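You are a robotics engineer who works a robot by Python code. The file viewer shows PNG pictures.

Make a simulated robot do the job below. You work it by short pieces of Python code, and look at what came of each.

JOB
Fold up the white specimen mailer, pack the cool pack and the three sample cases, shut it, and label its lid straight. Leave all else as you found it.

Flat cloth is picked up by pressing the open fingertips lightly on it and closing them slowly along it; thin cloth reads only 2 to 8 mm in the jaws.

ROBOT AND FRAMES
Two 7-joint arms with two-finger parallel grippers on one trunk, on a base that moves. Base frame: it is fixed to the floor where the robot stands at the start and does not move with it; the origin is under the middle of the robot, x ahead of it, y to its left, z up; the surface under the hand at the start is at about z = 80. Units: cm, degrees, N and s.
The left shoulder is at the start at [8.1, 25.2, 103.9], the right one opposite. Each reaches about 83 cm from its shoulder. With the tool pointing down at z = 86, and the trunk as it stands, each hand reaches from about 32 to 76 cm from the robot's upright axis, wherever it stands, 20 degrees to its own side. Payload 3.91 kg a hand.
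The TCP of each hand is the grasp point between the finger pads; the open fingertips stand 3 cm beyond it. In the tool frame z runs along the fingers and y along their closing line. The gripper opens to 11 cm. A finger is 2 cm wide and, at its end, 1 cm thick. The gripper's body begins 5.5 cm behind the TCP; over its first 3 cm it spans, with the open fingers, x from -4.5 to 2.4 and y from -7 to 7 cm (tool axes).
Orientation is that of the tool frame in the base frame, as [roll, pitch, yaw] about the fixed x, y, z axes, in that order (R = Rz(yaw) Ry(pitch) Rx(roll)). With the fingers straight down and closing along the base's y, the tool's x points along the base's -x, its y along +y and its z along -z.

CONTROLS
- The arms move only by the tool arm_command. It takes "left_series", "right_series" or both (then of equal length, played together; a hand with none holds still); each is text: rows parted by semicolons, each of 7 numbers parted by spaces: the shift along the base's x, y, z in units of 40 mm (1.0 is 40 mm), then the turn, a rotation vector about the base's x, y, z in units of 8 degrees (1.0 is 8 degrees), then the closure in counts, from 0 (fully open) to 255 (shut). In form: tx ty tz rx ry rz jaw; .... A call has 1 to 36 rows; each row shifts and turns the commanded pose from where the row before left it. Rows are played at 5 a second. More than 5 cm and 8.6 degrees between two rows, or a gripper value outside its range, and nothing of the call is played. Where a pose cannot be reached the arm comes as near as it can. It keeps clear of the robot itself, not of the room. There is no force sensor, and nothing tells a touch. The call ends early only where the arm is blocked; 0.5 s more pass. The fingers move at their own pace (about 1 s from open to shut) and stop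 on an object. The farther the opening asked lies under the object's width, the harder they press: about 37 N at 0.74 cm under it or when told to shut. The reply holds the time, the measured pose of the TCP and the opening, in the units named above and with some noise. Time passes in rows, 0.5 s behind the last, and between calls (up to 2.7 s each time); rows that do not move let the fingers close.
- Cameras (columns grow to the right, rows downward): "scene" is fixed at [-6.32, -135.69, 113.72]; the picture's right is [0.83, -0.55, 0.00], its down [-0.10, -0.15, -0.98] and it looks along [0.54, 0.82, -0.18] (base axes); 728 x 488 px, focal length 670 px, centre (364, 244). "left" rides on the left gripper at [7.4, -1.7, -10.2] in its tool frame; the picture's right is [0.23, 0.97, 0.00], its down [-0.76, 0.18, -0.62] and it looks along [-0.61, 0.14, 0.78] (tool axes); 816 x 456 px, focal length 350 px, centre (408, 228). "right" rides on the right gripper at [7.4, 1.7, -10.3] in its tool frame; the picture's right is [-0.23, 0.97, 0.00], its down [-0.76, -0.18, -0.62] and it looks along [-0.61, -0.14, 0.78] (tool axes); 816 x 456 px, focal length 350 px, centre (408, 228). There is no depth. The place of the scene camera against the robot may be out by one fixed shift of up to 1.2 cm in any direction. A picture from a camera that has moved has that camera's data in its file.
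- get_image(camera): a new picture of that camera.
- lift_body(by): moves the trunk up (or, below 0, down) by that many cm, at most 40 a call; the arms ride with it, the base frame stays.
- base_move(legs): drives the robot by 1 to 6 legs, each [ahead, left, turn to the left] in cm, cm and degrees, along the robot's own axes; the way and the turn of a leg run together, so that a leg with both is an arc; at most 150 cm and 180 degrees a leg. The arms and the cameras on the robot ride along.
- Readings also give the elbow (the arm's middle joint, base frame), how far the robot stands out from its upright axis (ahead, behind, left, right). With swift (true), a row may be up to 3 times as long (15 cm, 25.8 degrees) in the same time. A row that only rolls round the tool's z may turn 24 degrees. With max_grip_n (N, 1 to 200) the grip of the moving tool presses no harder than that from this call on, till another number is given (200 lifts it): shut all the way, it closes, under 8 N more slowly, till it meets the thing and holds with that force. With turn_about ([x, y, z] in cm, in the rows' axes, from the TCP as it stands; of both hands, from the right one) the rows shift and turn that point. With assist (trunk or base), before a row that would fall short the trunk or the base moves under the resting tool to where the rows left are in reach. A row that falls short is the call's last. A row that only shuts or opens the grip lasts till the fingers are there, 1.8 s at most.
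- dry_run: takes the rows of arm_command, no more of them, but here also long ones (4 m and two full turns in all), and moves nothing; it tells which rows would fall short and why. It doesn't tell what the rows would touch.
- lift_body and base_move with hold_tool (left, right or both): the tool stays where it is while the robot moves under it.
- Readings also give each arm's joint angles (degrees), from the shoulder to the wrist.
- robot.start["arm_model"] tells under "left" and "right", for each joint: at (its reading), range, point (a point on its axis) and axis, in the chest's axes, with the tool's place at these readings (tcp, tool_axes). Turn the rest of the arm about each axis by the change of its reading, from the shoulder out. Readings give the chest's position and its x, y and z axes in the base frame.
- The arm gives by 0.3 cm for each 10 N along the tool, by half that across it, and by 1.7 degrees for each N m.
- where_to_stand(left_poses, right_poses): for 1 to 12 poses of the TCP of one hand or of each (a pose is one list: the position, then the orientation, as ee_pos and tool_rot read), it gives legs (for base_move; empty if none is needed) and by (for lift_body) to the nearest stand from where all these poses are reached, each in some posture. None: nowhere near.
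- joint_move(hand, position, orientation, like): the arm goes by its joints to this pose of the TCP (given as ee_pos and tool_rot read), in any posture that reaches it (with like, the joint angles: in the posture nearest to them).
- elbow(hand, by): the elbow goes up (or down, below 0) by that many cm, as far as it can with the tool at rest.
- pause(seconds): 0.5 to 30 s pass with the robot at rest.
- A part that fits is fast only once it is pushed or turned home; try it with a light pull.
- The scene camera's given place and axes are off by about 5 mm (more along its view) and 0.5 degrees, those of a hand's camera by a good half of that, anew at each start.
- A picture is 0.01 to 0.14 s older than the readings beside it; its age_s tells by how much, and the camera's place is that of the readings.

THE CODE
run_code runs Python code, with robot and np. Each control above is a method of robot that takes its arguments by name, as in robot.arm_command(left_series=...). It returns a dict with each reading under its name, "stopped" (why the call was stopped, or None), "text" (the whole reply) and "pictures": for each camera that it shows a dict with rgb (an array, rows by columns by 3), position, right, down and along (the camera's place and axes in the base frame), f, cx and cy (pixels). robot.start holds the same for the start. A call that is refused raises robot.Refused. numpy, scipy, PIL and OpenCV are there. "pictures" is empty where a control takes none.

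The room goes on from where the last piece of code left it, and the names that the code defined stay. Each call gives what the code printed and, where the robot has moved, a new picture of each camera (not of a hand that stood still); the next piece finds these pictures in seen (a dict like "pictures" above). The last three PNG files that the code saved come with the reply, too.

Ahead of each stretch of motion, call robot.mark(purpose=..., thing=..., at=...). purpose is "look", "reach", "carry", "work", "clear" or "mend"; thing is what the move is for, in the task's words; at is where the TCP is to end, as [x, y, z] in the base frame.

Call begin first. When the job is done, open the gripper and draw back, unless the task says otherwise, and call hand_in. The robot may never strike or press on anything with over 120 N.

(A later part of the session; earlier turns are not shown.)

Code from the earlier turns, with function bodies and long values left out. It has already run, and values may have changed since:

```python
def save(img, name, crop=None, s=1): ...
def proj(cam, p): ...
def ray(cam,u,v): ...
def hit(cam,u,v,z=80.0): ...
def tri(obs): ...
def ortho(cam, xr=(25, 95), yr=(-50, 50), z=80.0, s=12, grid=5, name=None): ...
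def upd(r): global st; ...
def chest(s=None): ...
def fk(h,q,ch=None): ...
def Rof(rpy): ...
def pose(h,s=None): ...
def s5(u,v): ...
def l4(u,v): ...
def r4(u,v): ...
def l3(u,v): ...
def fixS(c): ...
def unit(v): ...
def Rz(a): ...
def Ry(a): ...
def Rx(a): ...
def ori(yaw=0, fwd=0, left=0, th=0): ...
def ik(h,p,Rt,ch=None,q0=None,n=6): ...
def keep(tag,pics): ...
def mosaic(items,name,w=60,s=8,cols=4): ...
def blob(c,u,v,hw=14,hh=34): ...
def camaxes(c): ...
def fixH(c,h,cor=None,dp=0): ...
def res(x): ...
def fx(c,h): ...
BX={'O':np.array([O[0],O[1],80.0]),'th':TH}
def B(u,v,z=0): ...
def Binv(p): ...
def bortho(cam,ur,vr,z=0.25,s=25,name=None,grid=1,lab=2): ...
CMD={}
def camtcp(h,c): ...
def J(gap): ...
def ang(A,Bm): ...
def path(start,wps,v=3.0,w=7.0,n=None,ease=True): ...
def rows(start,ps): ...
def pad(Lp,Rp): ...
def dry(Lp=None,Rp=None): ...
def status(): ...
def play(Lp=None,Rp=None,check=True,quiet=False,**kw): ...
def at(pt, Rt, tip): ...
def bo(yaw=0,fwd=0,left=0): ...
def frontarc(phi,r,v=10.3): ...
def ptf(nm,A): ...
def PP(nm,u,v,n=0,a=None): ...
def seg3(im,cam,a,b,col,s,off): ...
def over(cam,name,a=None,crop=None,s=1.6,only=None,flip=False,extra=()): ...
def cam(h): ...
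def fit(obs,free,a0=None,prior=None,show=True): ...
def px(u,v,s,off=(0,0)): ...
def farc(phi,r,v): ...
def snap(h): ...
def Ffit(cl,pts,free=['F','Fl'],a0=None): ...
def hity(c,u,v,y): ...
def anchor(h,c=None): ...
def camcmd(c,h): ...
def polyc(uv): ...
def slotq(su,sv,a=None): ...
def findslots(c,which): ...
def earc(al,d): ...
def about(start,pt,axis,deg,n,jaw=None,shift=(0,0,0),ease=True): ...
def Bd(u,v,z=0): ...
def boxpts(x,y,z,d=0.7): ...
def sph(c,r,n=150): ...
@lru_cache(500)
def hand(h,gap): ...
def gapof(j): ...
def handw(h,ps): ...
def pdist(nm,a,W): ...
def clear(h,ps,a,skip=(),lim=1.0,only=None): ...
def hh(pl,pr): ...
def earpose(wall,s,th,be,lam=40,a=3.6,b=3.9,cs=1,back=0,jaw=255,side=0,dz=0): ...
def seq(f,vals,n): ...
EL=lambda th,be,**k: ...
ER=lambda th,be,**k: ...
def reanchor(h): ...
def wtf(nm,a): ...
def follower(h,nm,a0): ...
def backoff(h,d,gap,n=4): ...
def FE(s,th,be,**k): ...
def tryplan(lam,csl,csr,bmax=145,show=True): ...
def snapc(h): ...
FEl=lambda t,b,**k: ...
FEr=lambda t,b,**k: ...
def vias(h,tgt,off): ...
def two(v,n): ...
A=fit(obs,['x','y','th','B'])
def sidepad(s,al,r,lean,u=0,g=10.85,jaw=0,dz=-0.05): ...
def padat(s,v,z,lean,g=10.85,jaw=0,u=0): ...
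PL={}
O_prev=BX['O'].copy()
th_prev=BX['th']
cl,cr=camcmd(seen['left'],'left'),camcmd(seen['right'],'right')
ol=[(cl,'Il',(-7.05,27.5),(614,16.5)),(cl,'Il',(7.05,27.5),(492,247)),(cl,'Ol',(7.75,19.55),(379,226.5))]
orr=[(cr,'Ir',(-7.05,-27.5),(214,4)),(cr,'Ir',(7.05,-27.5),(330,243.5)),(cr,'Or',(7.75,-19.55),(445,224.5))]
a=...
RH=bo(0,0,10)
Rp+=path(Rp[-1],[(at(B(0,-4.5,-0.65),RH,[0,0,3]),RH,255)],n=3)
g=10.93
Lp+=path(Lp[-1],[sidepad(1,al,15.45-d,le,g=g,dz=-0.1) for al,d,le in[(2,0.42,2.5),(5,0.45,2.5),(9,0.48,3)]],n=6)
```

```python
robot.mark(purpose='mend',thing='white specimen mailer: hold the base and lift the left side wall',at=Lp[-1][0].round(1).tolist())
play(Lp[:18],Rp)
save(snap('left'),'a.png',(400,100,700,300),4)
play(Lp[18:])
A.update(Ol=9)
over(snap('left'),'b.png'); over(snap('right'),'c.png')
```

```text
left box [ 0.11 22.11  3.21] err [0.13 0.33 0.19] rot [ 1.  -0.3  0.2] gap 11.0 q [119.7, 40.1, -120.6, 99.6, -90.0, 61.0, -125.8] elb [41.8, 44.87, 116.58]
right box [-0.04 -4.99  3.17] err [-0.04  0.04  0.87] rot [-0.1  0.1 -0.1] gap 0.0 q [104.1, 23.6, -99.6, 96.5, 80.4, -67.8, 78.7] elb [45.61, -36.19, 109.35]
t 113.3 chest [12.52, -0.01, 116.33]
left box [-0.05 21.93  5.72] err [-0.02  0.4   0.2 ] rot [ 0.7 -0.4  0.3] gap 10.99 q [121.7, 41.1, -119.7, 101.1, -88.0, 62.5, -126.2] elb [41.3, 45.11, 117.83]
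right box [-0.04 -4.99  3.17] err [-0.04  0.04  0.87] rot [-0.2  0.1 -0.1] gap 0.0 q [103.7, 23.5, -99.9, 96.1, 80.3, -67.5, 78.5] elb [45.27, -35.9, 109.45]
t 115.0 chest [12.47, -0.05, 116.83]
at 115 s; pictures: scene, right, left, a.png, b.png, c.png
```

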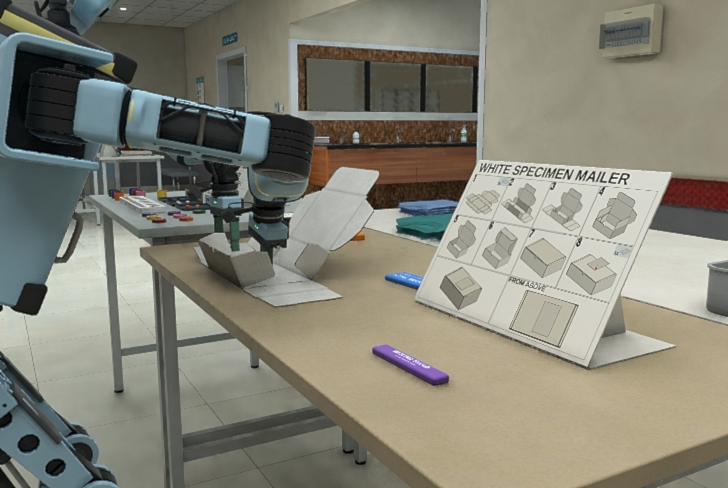

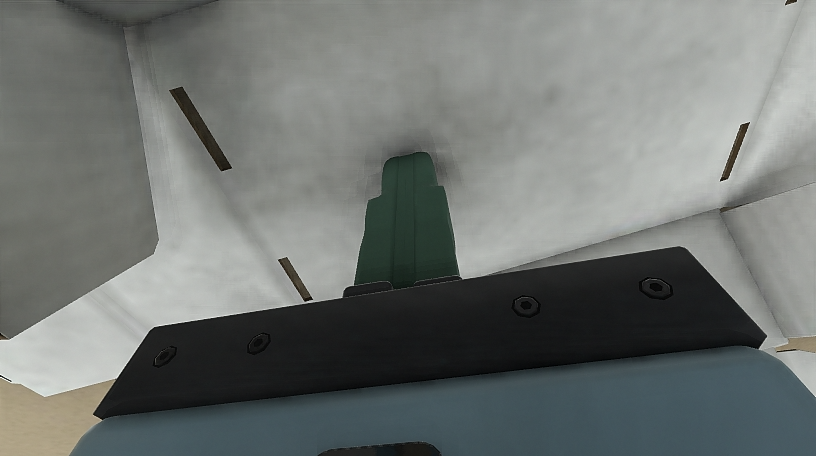

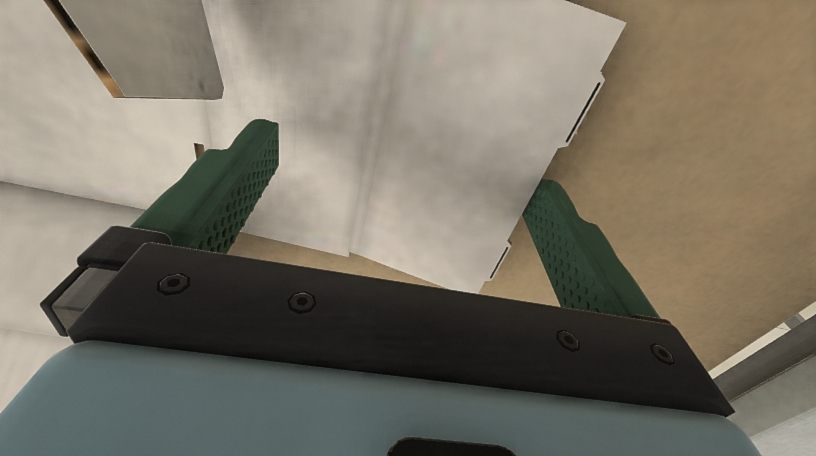

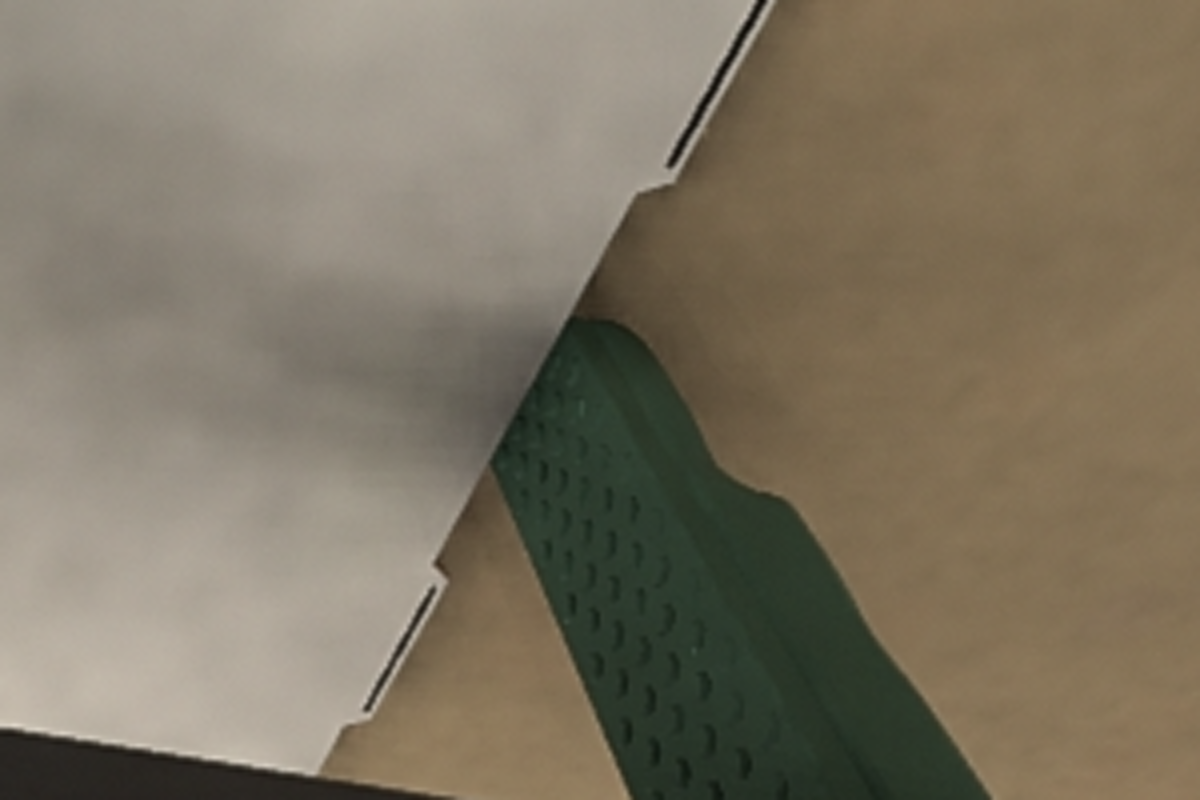

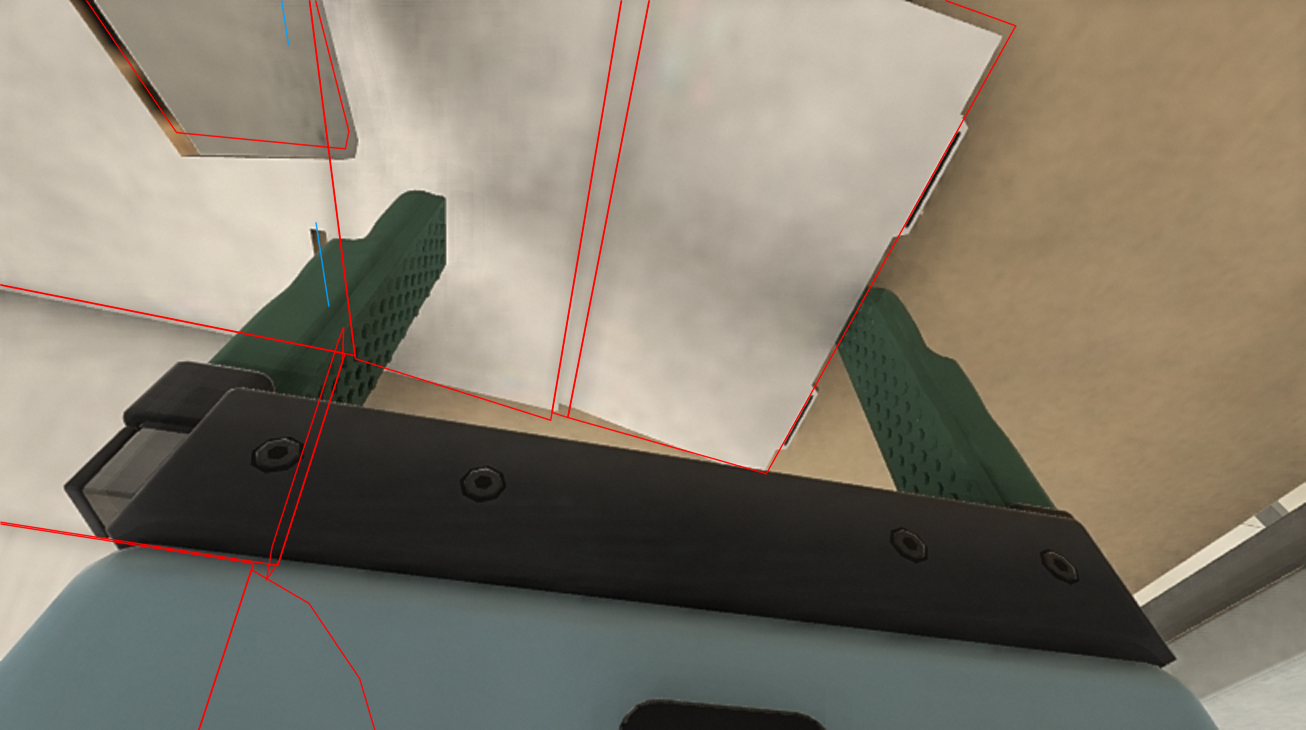

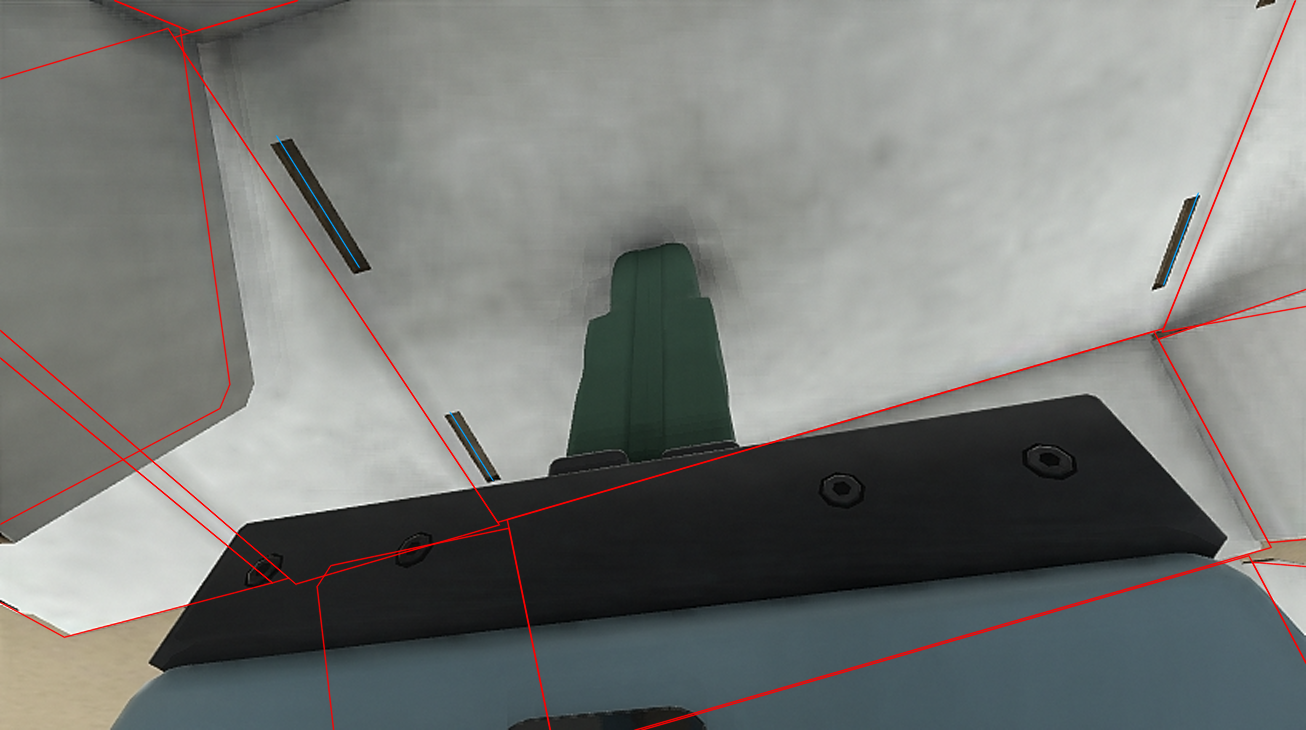

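```python
keep('sl9',seen)
def sidearc(s,start,g):
    pts=[(18,14.97,5),(30,14.97,8),(42,14.95,12),(54,14.8,16),(66,14.0,20),(78,13.2,23),(90,12.7,25),(97,12.7,25)]
    return path(start,[sidepad(s,al,r,le,g=g,dz=-0.1) for al,r,le in pts],v=1.3)
Lp=sidearc(1,CMD['left'],10.95)
for i,p_ in enumerate(Lp):
    c=clear('left',p_,dict(A,Fl=80,Bl=80),only=['Fl','Fr','Bl','Br','F','B','lid','Wl','Wr'],lim=0.5)
    if c: print(i,c)
print(len(Lp),min(hh(p_,CMD['right']) for p_ in Lp))
robot.mark(purpose='work',thing='white specimen mailer: fold the left side wall up',at=Lp[-1][0].round(1).tolist())
play(Lp)
A.update(Ol=88,Sl=8,Il=8,Fl=88,Bl=88,F=71)
over(snap('left'),'b.png'); over(snap('scene'),'c.png',crop=(140,100,430,320),s=4.5)
```

```text
18 1.9
left box [ 0.07  6.91 17.53] err [ 0.08  0.09 -0.01] rot [ 0.3 -0.   0.2] gap 10.95 q [125.1, 35.0, -105.3, 103.2, -70.4, 57.5, -122.7] elb [43.43, 41.72, 120.31]
right box [-0.03 -4.99  3.17] err [-0.03  0.04  0.87] rot [-0.1  0.1 -0.1] gap 0.0 q [103.9, 23.6, -99.7, 96.3, 80.3, -67.6, 78.6] elb [45.55, -35.98, 109.52]
t 119.7 chest [12.5, -0.06, 116.53]
at 120 s; pictures: scene, left, b.png, c.png
```

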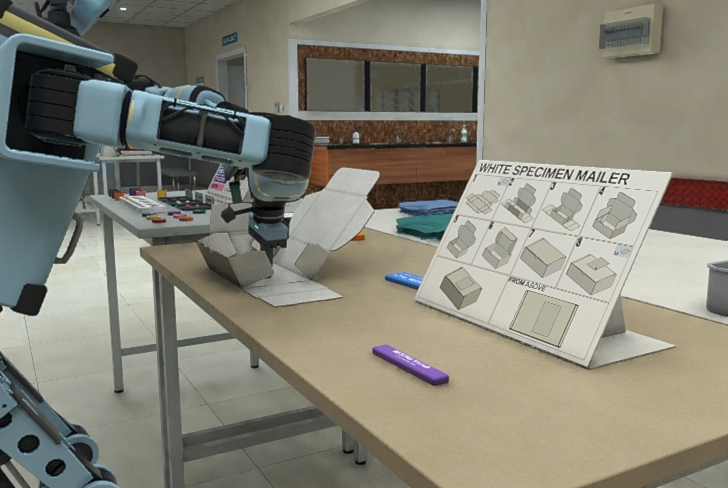

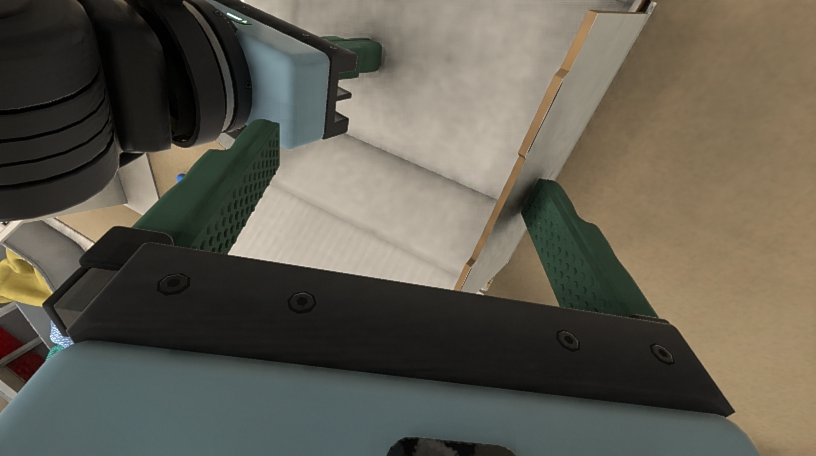

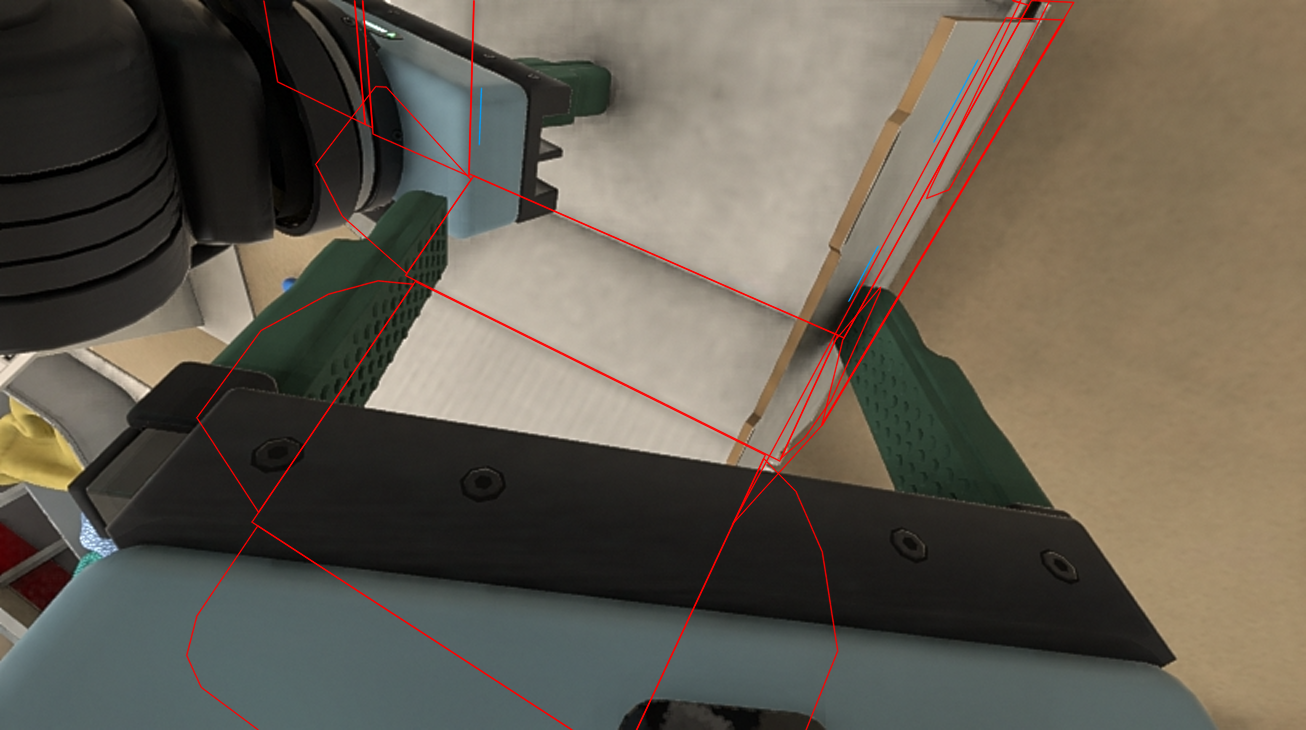

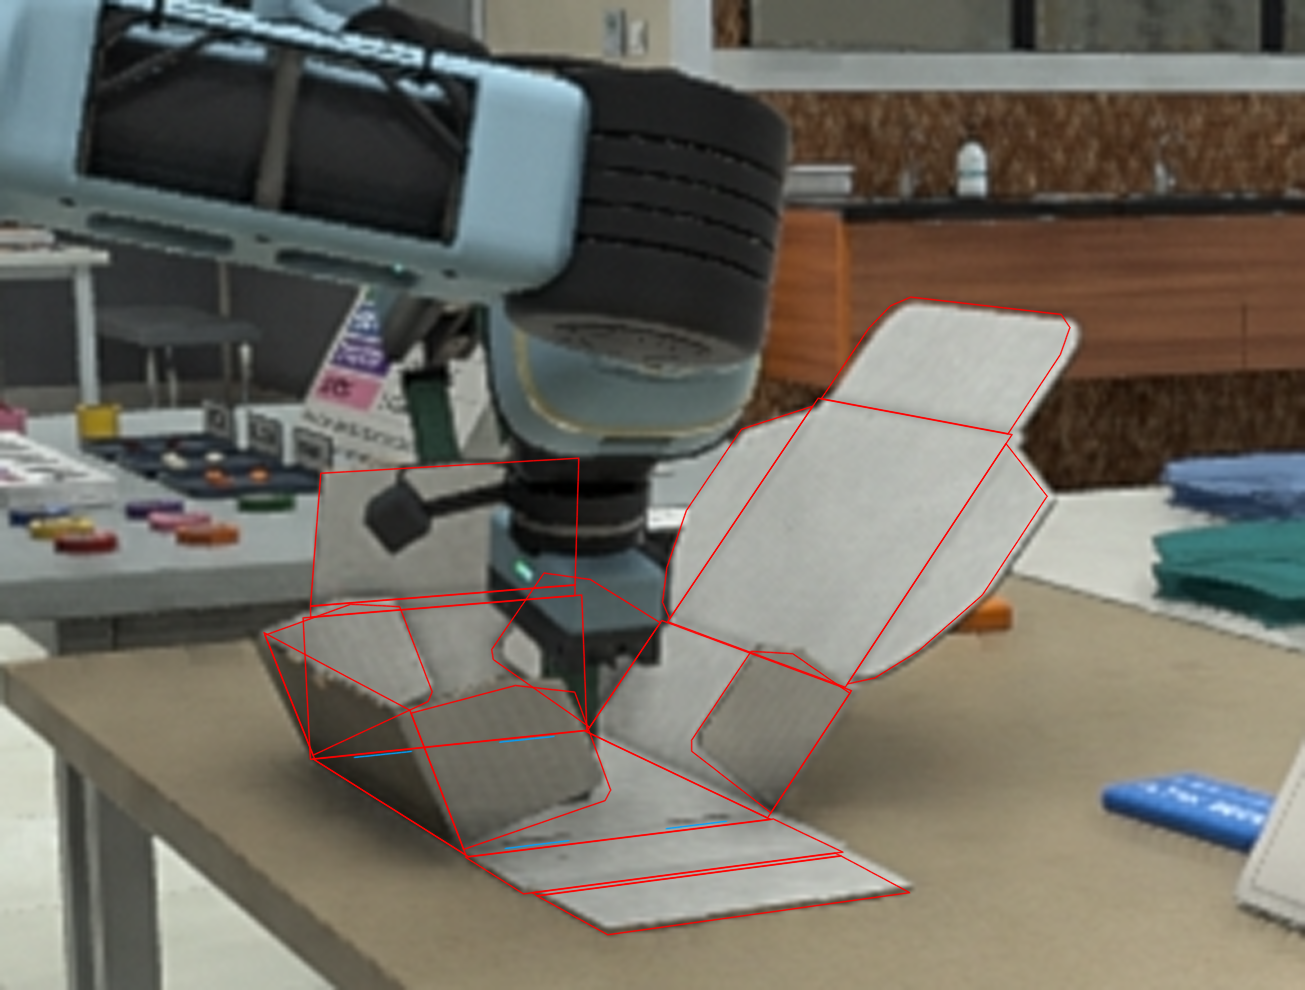

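```python
keep('sl97',seen)
Lp=path(CMD['left'],[sidepad(1,al,r,le,g=10.95) for al,r,le in[(85,12.8,23),(70,13.6,18),(56,15.0,12)]],n=7)
robot.mark(purpose='clear',thing='white specimen mailer: left side wall',at=Lp[-1][0].round(1).tolist())
LH=bo(90,0,-8)
Lq=path(Lp[-1],[(B(0,15.5,18),bo(15,0,-10),60),(B(0,9,14.5),bo(65,0,-8),255),(at(B(0,5.5,5),LH,[0,0,3]),LH,255),(at(B(0,5.5,2),LH,[0,0,3]),LH,255)],w=8)
Lq+=path(Lq[-1],[(at(B(0,5.5,-0.65),LH,[0,0,3]),LH,255)],n=3)
Rq=path(CMD['right'],[(at(B(0,-5.5,8),RH,[0,0,3]),RH,255),(at(B(0,-13,11.5),bo(0,0,6),[0,0,3]),bo(0,0,6),230),padat(-1,27.3,9.5,2.5,jaw=60),padat(-1,28.4,3,2.5)],n=len(Lq))
As=dict(A,Ol=50,Sl=2,Il=2,Fl=72,Bl=70,F=69)
for i,(a_,b_) in enumerate(zip(Lq,Rq)):
    c=clear('left',a_,As,skip=['base',('f','table')],lim=0.7),clear('right',b_,As,skip=['base',('f','table')],lim=0.7)
    if c[0] or c[1]: print(i,c)
print(len(Lq),[hh(a_,b_) for a_,b_ in zip(Lq,Rq)],min(hh(Lq[-1],p_) for p_ in sidearc(-1,sidepad(-1,9,15,3),10.95)))
print(dry(Lp+Lq,[CMD['right']]*7+Rq))
```

```text
17 [10.6, 10.9, 11.2, 11.5, 11.0, 9.9, 9.8, 9.7, 10.0, 10.7, 11.7, 12.9, 13.8, 13.9, 13.9, 13.8, 13.7] 0.9
every row is in reach
at 120 s; pictures: scene
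```

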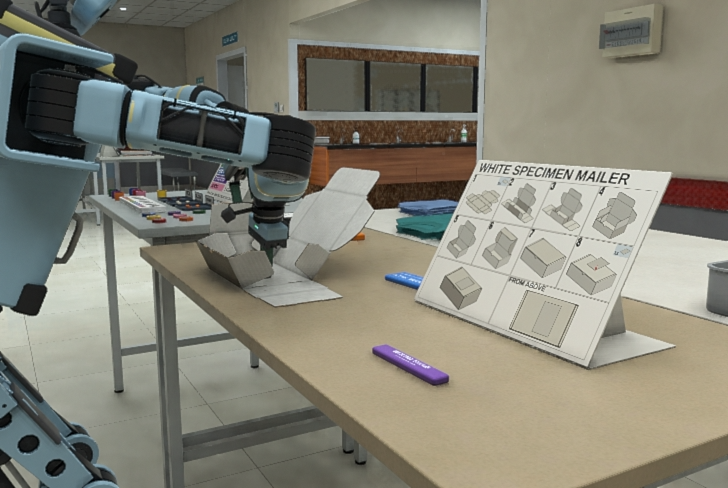

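```python
play(Lp,quiet=True)
robot.mark(purpose='reach',thing='white specimen mailer: base and right side wall',at=Rq[-1][0].round(1).tolist())
play(Lq,Rq)
A=As
cl,cr=snap('left'),snapc('right')
over(cl,'a.png'); over(cr,'b.png'); over(snap('scene'),'c.png',crop=(140,100,430,320),s=4.5)
```

```text
left box [0.36 6.   3.33] err [0.37 0.05 1.01] rot [ 0.4 -0.5 -0.1] gap 0.03 q [122.1, 17.7, -124.5, 94.2, -81.0, 50.4, -23.7] elb [46.88, 32.79, 118.28]
right box [  0.04 -23.25   6.18] err [ 0.03 -0.14 -0.05] rot [ 0.1 -0.  -0. ] gap 11.01 q [107.7, 49.1, -100.0, 109.2, 81.6, -74.8, 65.7] elb [38.18, -48.23, 112.13]
t 126.1 chest [12.45, 0.01, 116.65]
at 126 s; pictures: scene, right, left, a.png, b.png, c.png
```

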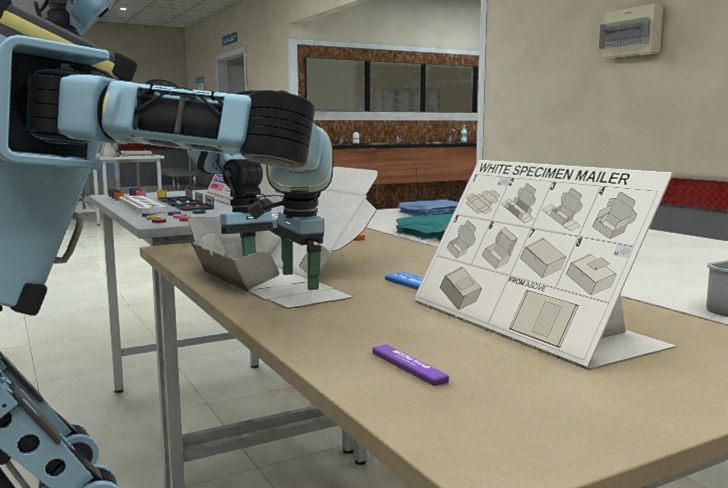

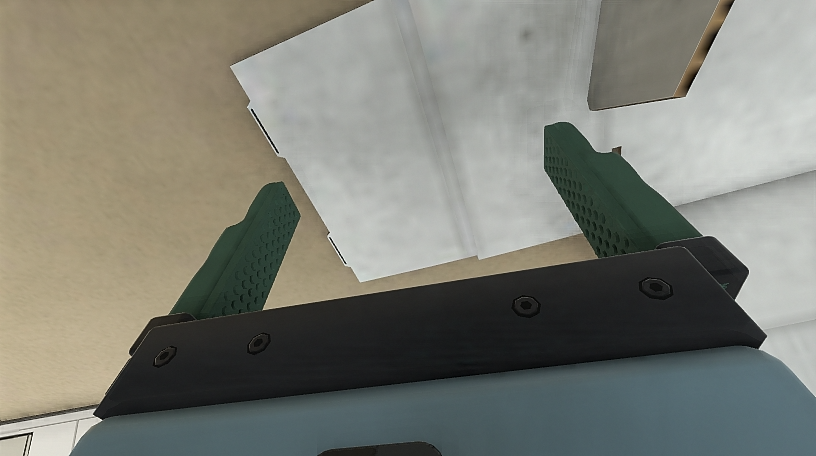

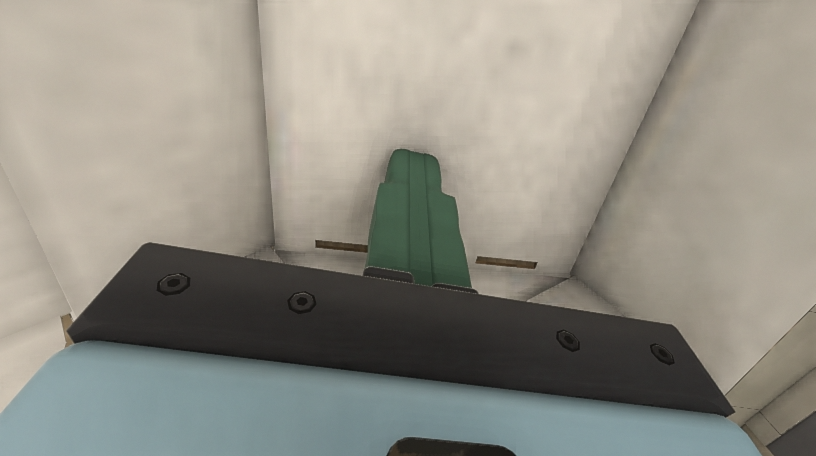

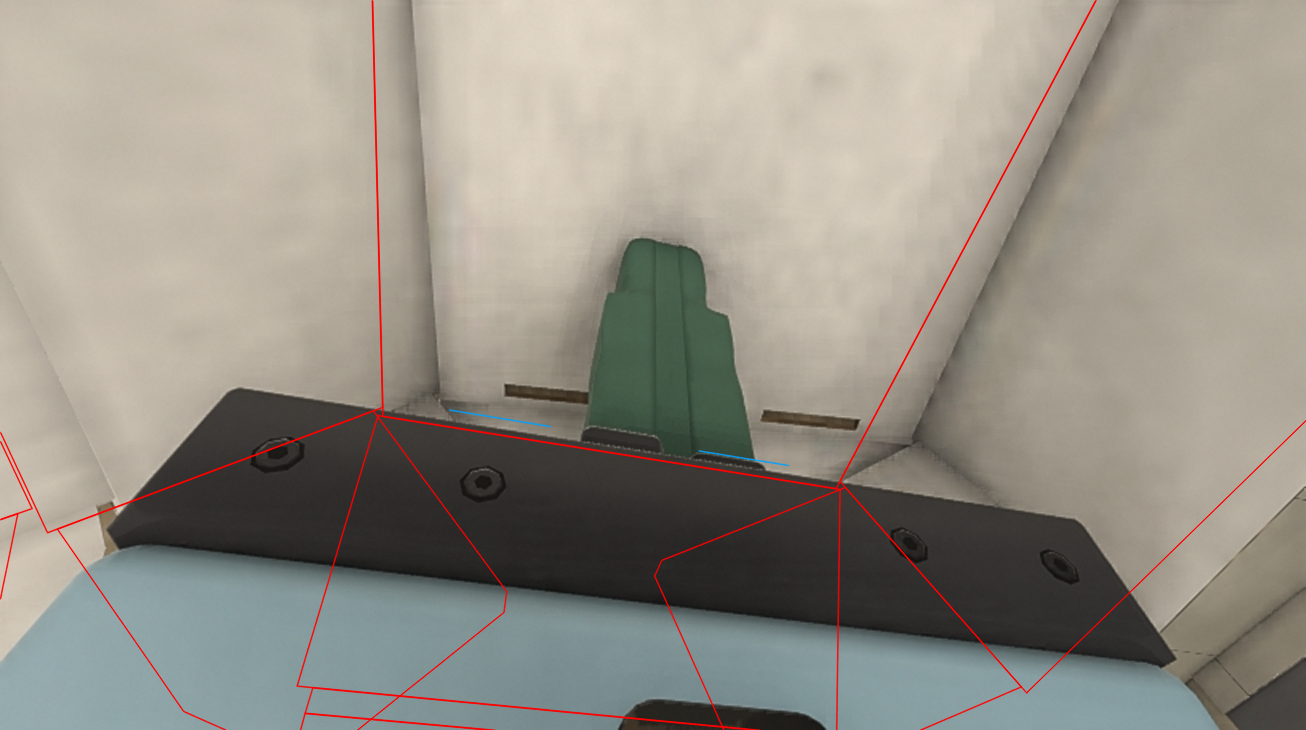

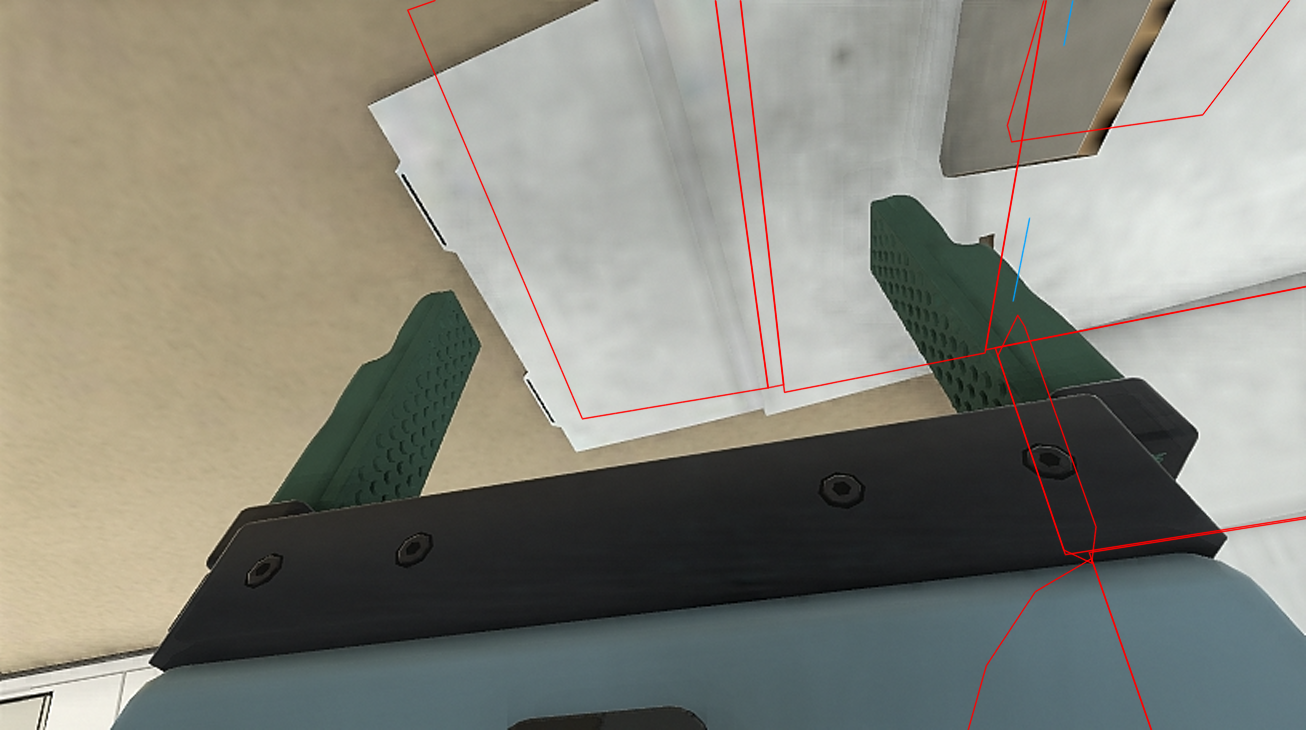

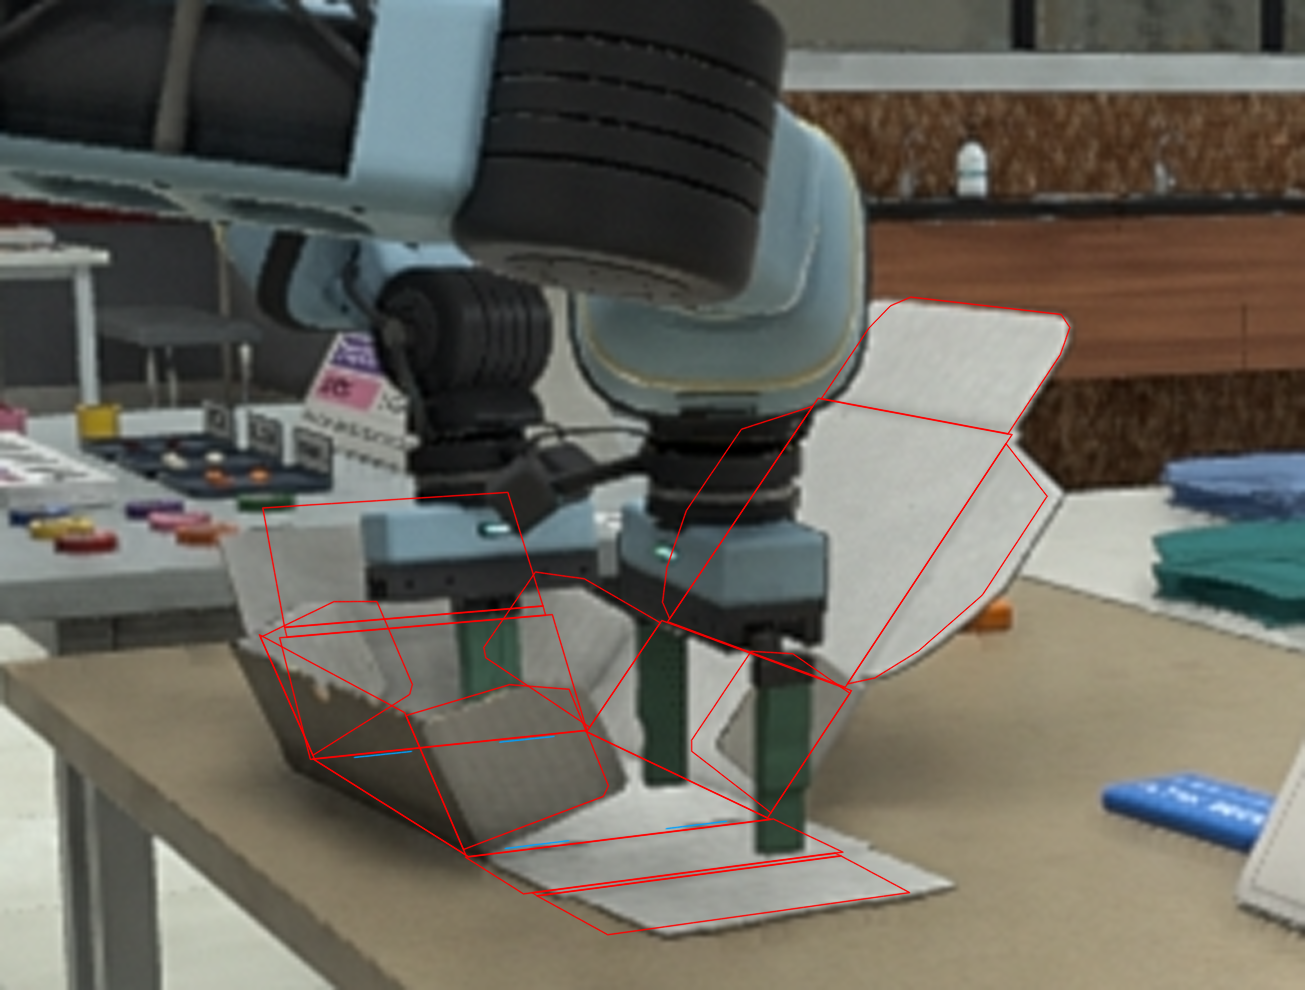

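```python
keep('swap',seen)
cs=snap('scene'); so=(140,100)
orr=[(cr,'Ir',(-7.05,-27.5),px(368,106,1.6)),(cr,'Ir',(7.05,-27.5),px(577,451,1.6)),(cr,'Or',(7.75,-19.55),px(767,415,1.6))]
ol=[(cl,'base',(5.6,11.38),px(505,390,1.6)),(cl,'base',(-2.45,11.38),px(763,415,1.6)),(cl,'base',(-5.6,11.38),px(858,425,1.6)),(cl,'base',[(7.6,-5),(7.6,11)],px(412,2,1.6))]
fit(ol+orr,['x','y','th'])
os_=[(cs,'T',(36.6,-9.8),px(1070,322,4.5,so)),(cs,'Wr',(27.3,-17.45),px(1066,495,4.5,so)),(cs,'Il',(-7.05,27.5),px(220,540,4.5,so)),(cs,'F',(-15,11.7),px(233,643,4.5,so)),(cs,'Fr',(-8.1,-18.8),px(624,786,4.5,so)),(cr,'Fr',(-8.1,-18.8),px(947,175,1.6)),(cr,'Fr',(-13.3,-18.9),px(1085,157,1.6)),(cs,'Br',(8.1,-18.8),px(717,746,4.5,so))]
A=fit(os_,['B','Ol','F','Fr','Br'])
over(cl,'a.png'); over(cs,'c.png',crop=(140,100,430,320),s=4.5)
Okeep=(BX['O'].copy(),BX['th'])
a=fit(orr,['x','y','th','dz']); over(cr,'b.png',a)
```

```text
{'x': 55.83, 'y': -1.14, 'th': 0.49} res [ 0.7  0.1 -0.3  0.4 -0.4  0.1 -0.   0.3  0.3 -1.   0.2 -0.3 -0.3]
{'B': 51.24, 'Ol': 41.67, 'F': 65.53, 'Fr': 70.46, 'Br': 69.26} res [-0.5  1.7 -1.1  0.3 -0.4 -0.1  0.   1.2  1.1  0.4 -1.6  0.4  0.8  0.1
 -0.3  0.5]
{'x': 55.77, 'y': -1.11, 'th': 0.58, 'dz': 0.04} res [ 0.1  0.1 -0.6  0.3  0.3 -0.4]
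at 126 s; pictures: a.png, c.png, b.png
```

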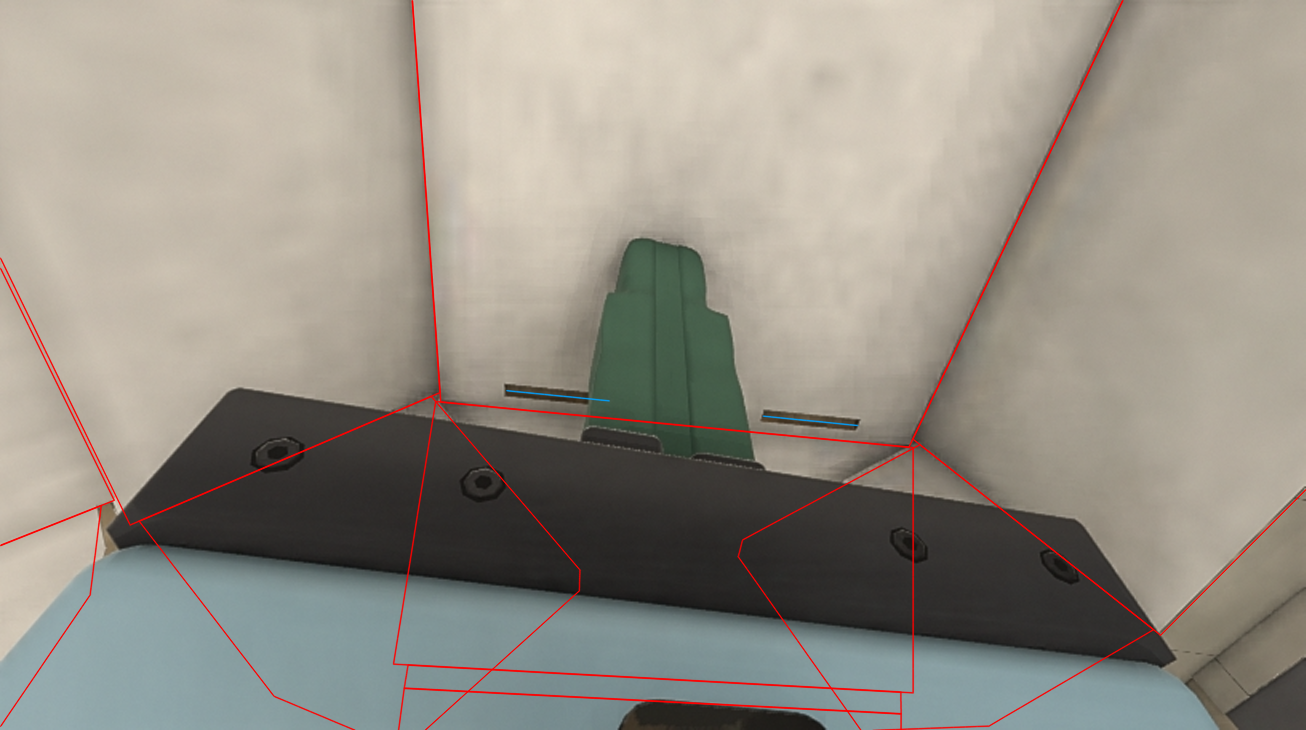

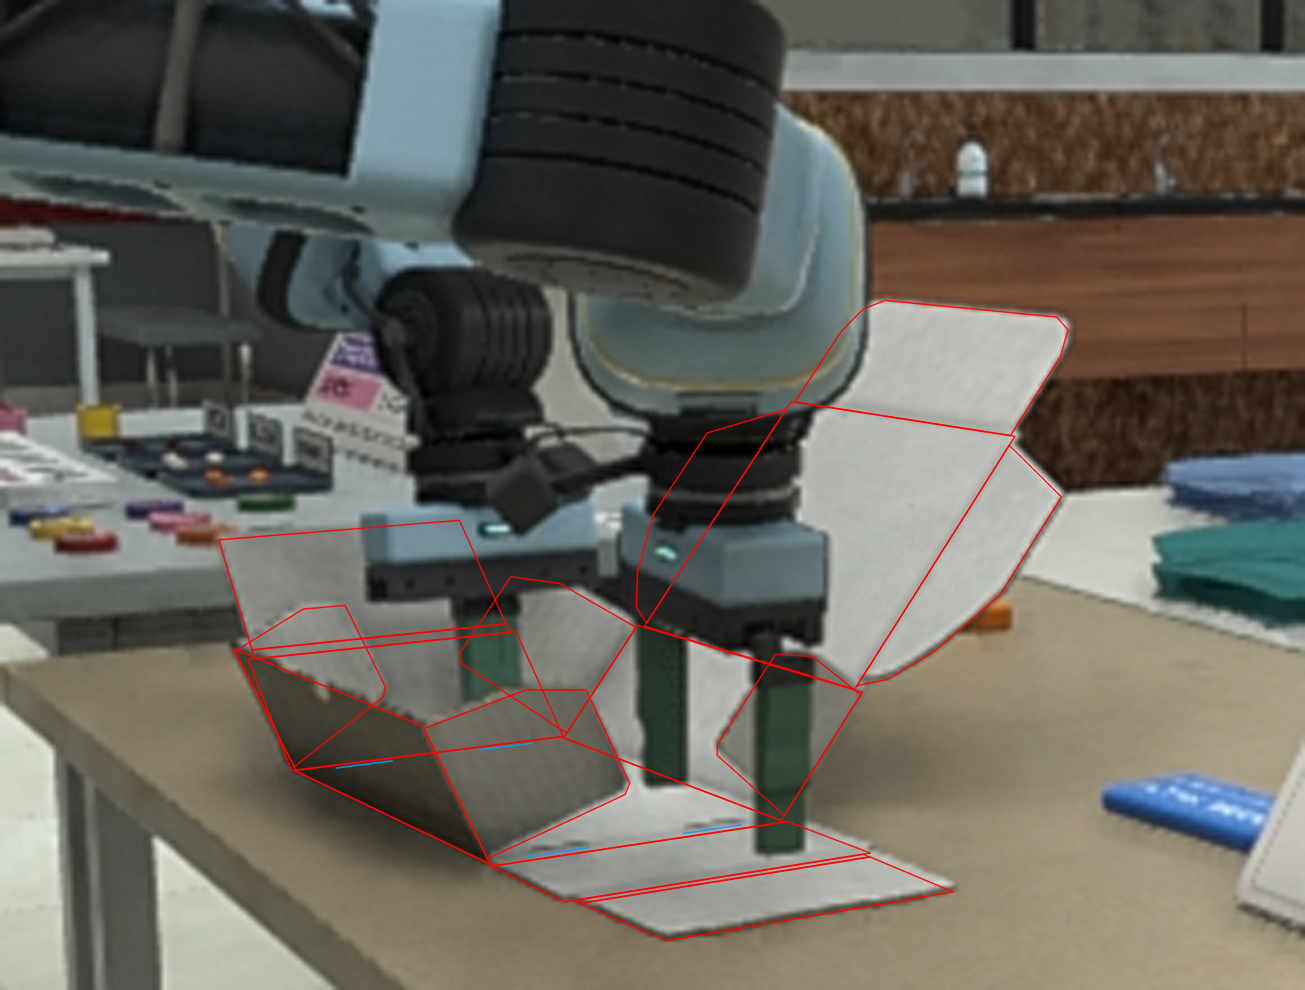

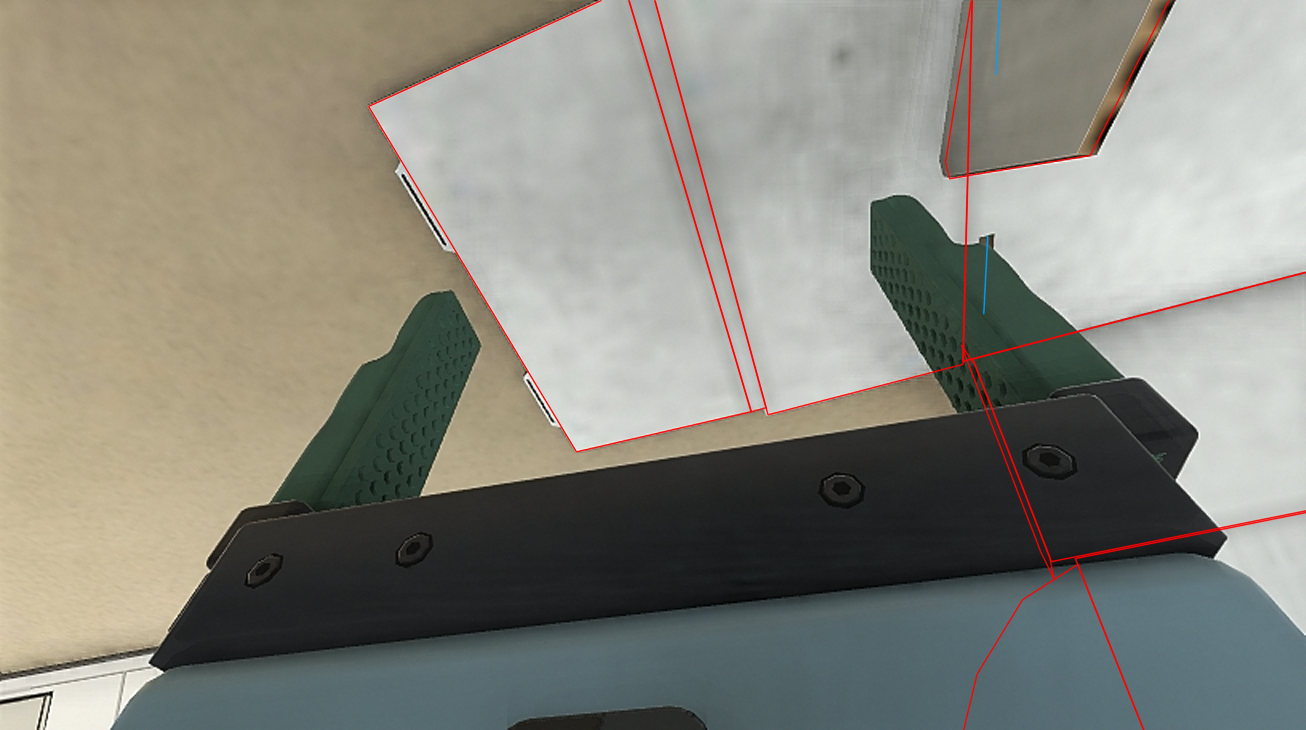

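```python
A['dz']=0; g=11.0
Rp=path(CMD['right'],[padat(-1,28.5,2.2,2.5,g),padat(-1,28.15,-0.2,2.5,g)],n=5)
Rp+=path(Rp[-1],[padat(-1,27.12,-0.2,2.5,g)],n=3); Rp+=[Rp[-1]]
Rp+=path(Rp[-1],[sidepad(-1,al,15.45-d,le,g=g,dz=-0.08) for al,d,le in[(2,0.4,2.5),(5,0.44,2.5),(9,0.48,3)]],n=6)
robot.mark(purpose='work',thing='white specimen mailer: lift the right side wall',at=Rp[-1][0].round(1).tolist())
play(None,Rp)
A['Or']=9
Rq=sidearc(-1,CMD['right'],11.0); print([hh(CMD['left'],p_) for p_ in Rq][-8:])
```

```text
left box [1.74 7.39 3.33] err [0.37 0.05 1.01] rot [ 0.5 -0.4 -0. ] gap 0.03 q [122.1, 17.7, -124.6, 94.2, -81.1, 50.4, -23.7] elb [46.88, 32.79, 118.28]
right box [  0.17 -21.79   5.49] err [ 0.17 -0.29 -0.06] rot [-0.9  0.2 -0.2] gap 11.01 q [107.3, 47.4, -100.3, 105.6, 82.1, -74.6, 58.7] elb [38.7, -47.65, 112.21]
t 129.6 chest [12.45, -0.13, 116.71]
[7.2, 6.2, 5.1, 4.1, 3.2, 2.3, 1.6, 1.4]
at 130 s; pictures: scene, right
```

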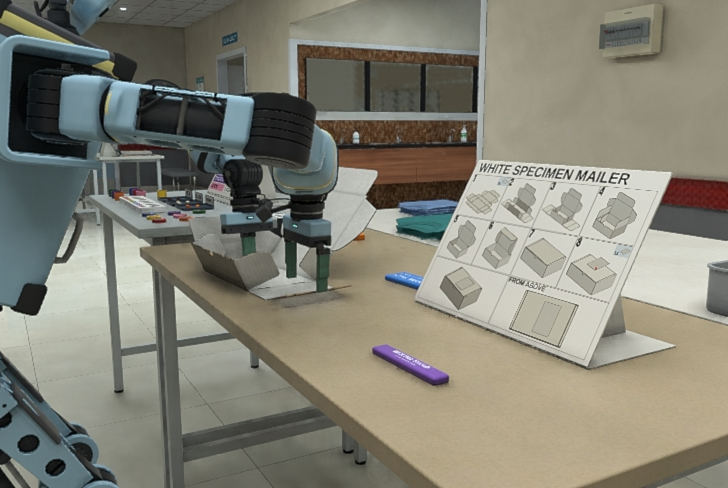

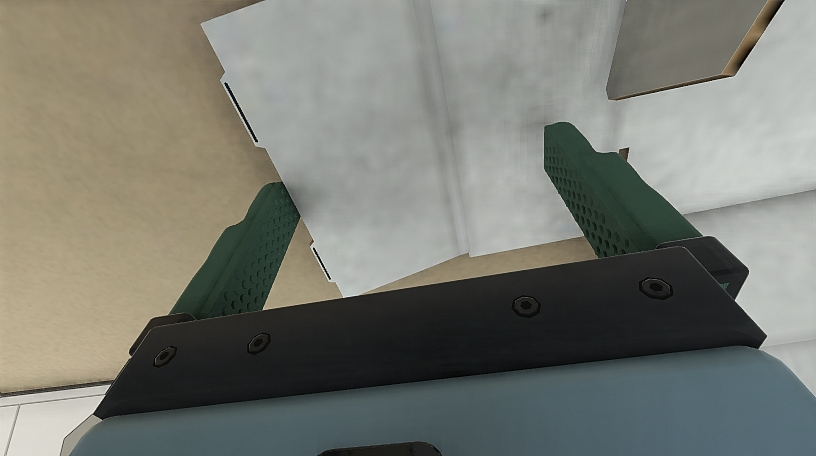

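```python
def topP(psi,rho,th=0.1):
    p=np.radians(psi); return np.array([0.6*np.sin(p/2)+rho*np.sin(p)-th*np.cos(p),7.6+0.6*np.cos(p/2)+rho*np.cos(p)+th*np.sin(p)])
def outerpad(s,x,z,lean,g): return padat(s,12.05-x,z,lean,g=g,jaw=J(g))
def prelift(s):
    w=[sidepad(s,al,r,le,g=11.0,dz=-0.1) for al,r,le in[(18,14.97,5),(30,14.97,8),(42,14.95,12),(54,14.8,16),(66,14.0,20)]]
    w+=[sidepad(s,78,13.4,23,g=9,jaw=J(9),dz=-0.1),sidepad(s,90,13.1,25,g=6.5,jaw=J(6.5))]
    w+=[outerpad(s,*topP(ps,4.8),25,g_) for ps,g_ in[(20,4.8),(40,3.2),(57,2.0)]]
    return w
Rq=path(CMD['right'],prelift(-1),v=1.3); print(len(Rq),[hh(CMD['left'],p_) for p_ in Rq][-8:])
for i,p_ in enumerate(Rq):
    c=clear('right',p_,dict(A,Fr=80,Br=80),only=['Fl','Fr','Bl','Br','F','B','lid','Wl','Wr'],lim=0.5)
    if c: print(i,c)
robot.mark(purpose='work',thing='white specimen mailer: fold the right side wall up',at=Rq[-1][0].round(1).tolist())
play(None,Rq)
A.update(Or=91,Sr=28,Ir=28,Fr=95,Br=100)
over(snap('right'),'b.png'); over(snap('scene'),'c.png',crop=(140,100,430,320),s=4.5)
```

```text
19 [6.6, 5.8, 5.2, 4.8, 4.4, 4.0, 4.1, 4.4]
left box [1.75 7.39 3.33] err [0.38 0.05 1.01] rot [ 0.5 -0.6 -0.2] gap 0.03 q [123.4, 17.4, -125.3, 94.7, -80.2, 49.7, -23.6] elb [47.11, 32.68, 118.58]
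right box [ 0.16 -8.15 13.94] err [ 0.16  0.01 -0.03] rot [ 0.1 -0.2  0. ] gap 1.95 q [110.2, 40.3, -91.6, 107.8, 95.7, -63.6, 64.2] elb [41.66, -44.53, 113.04]
t 134.3 chest [12.63, -0.12, 116.39]
at 134 s; pictures: scene, right, b.png, c.png
```

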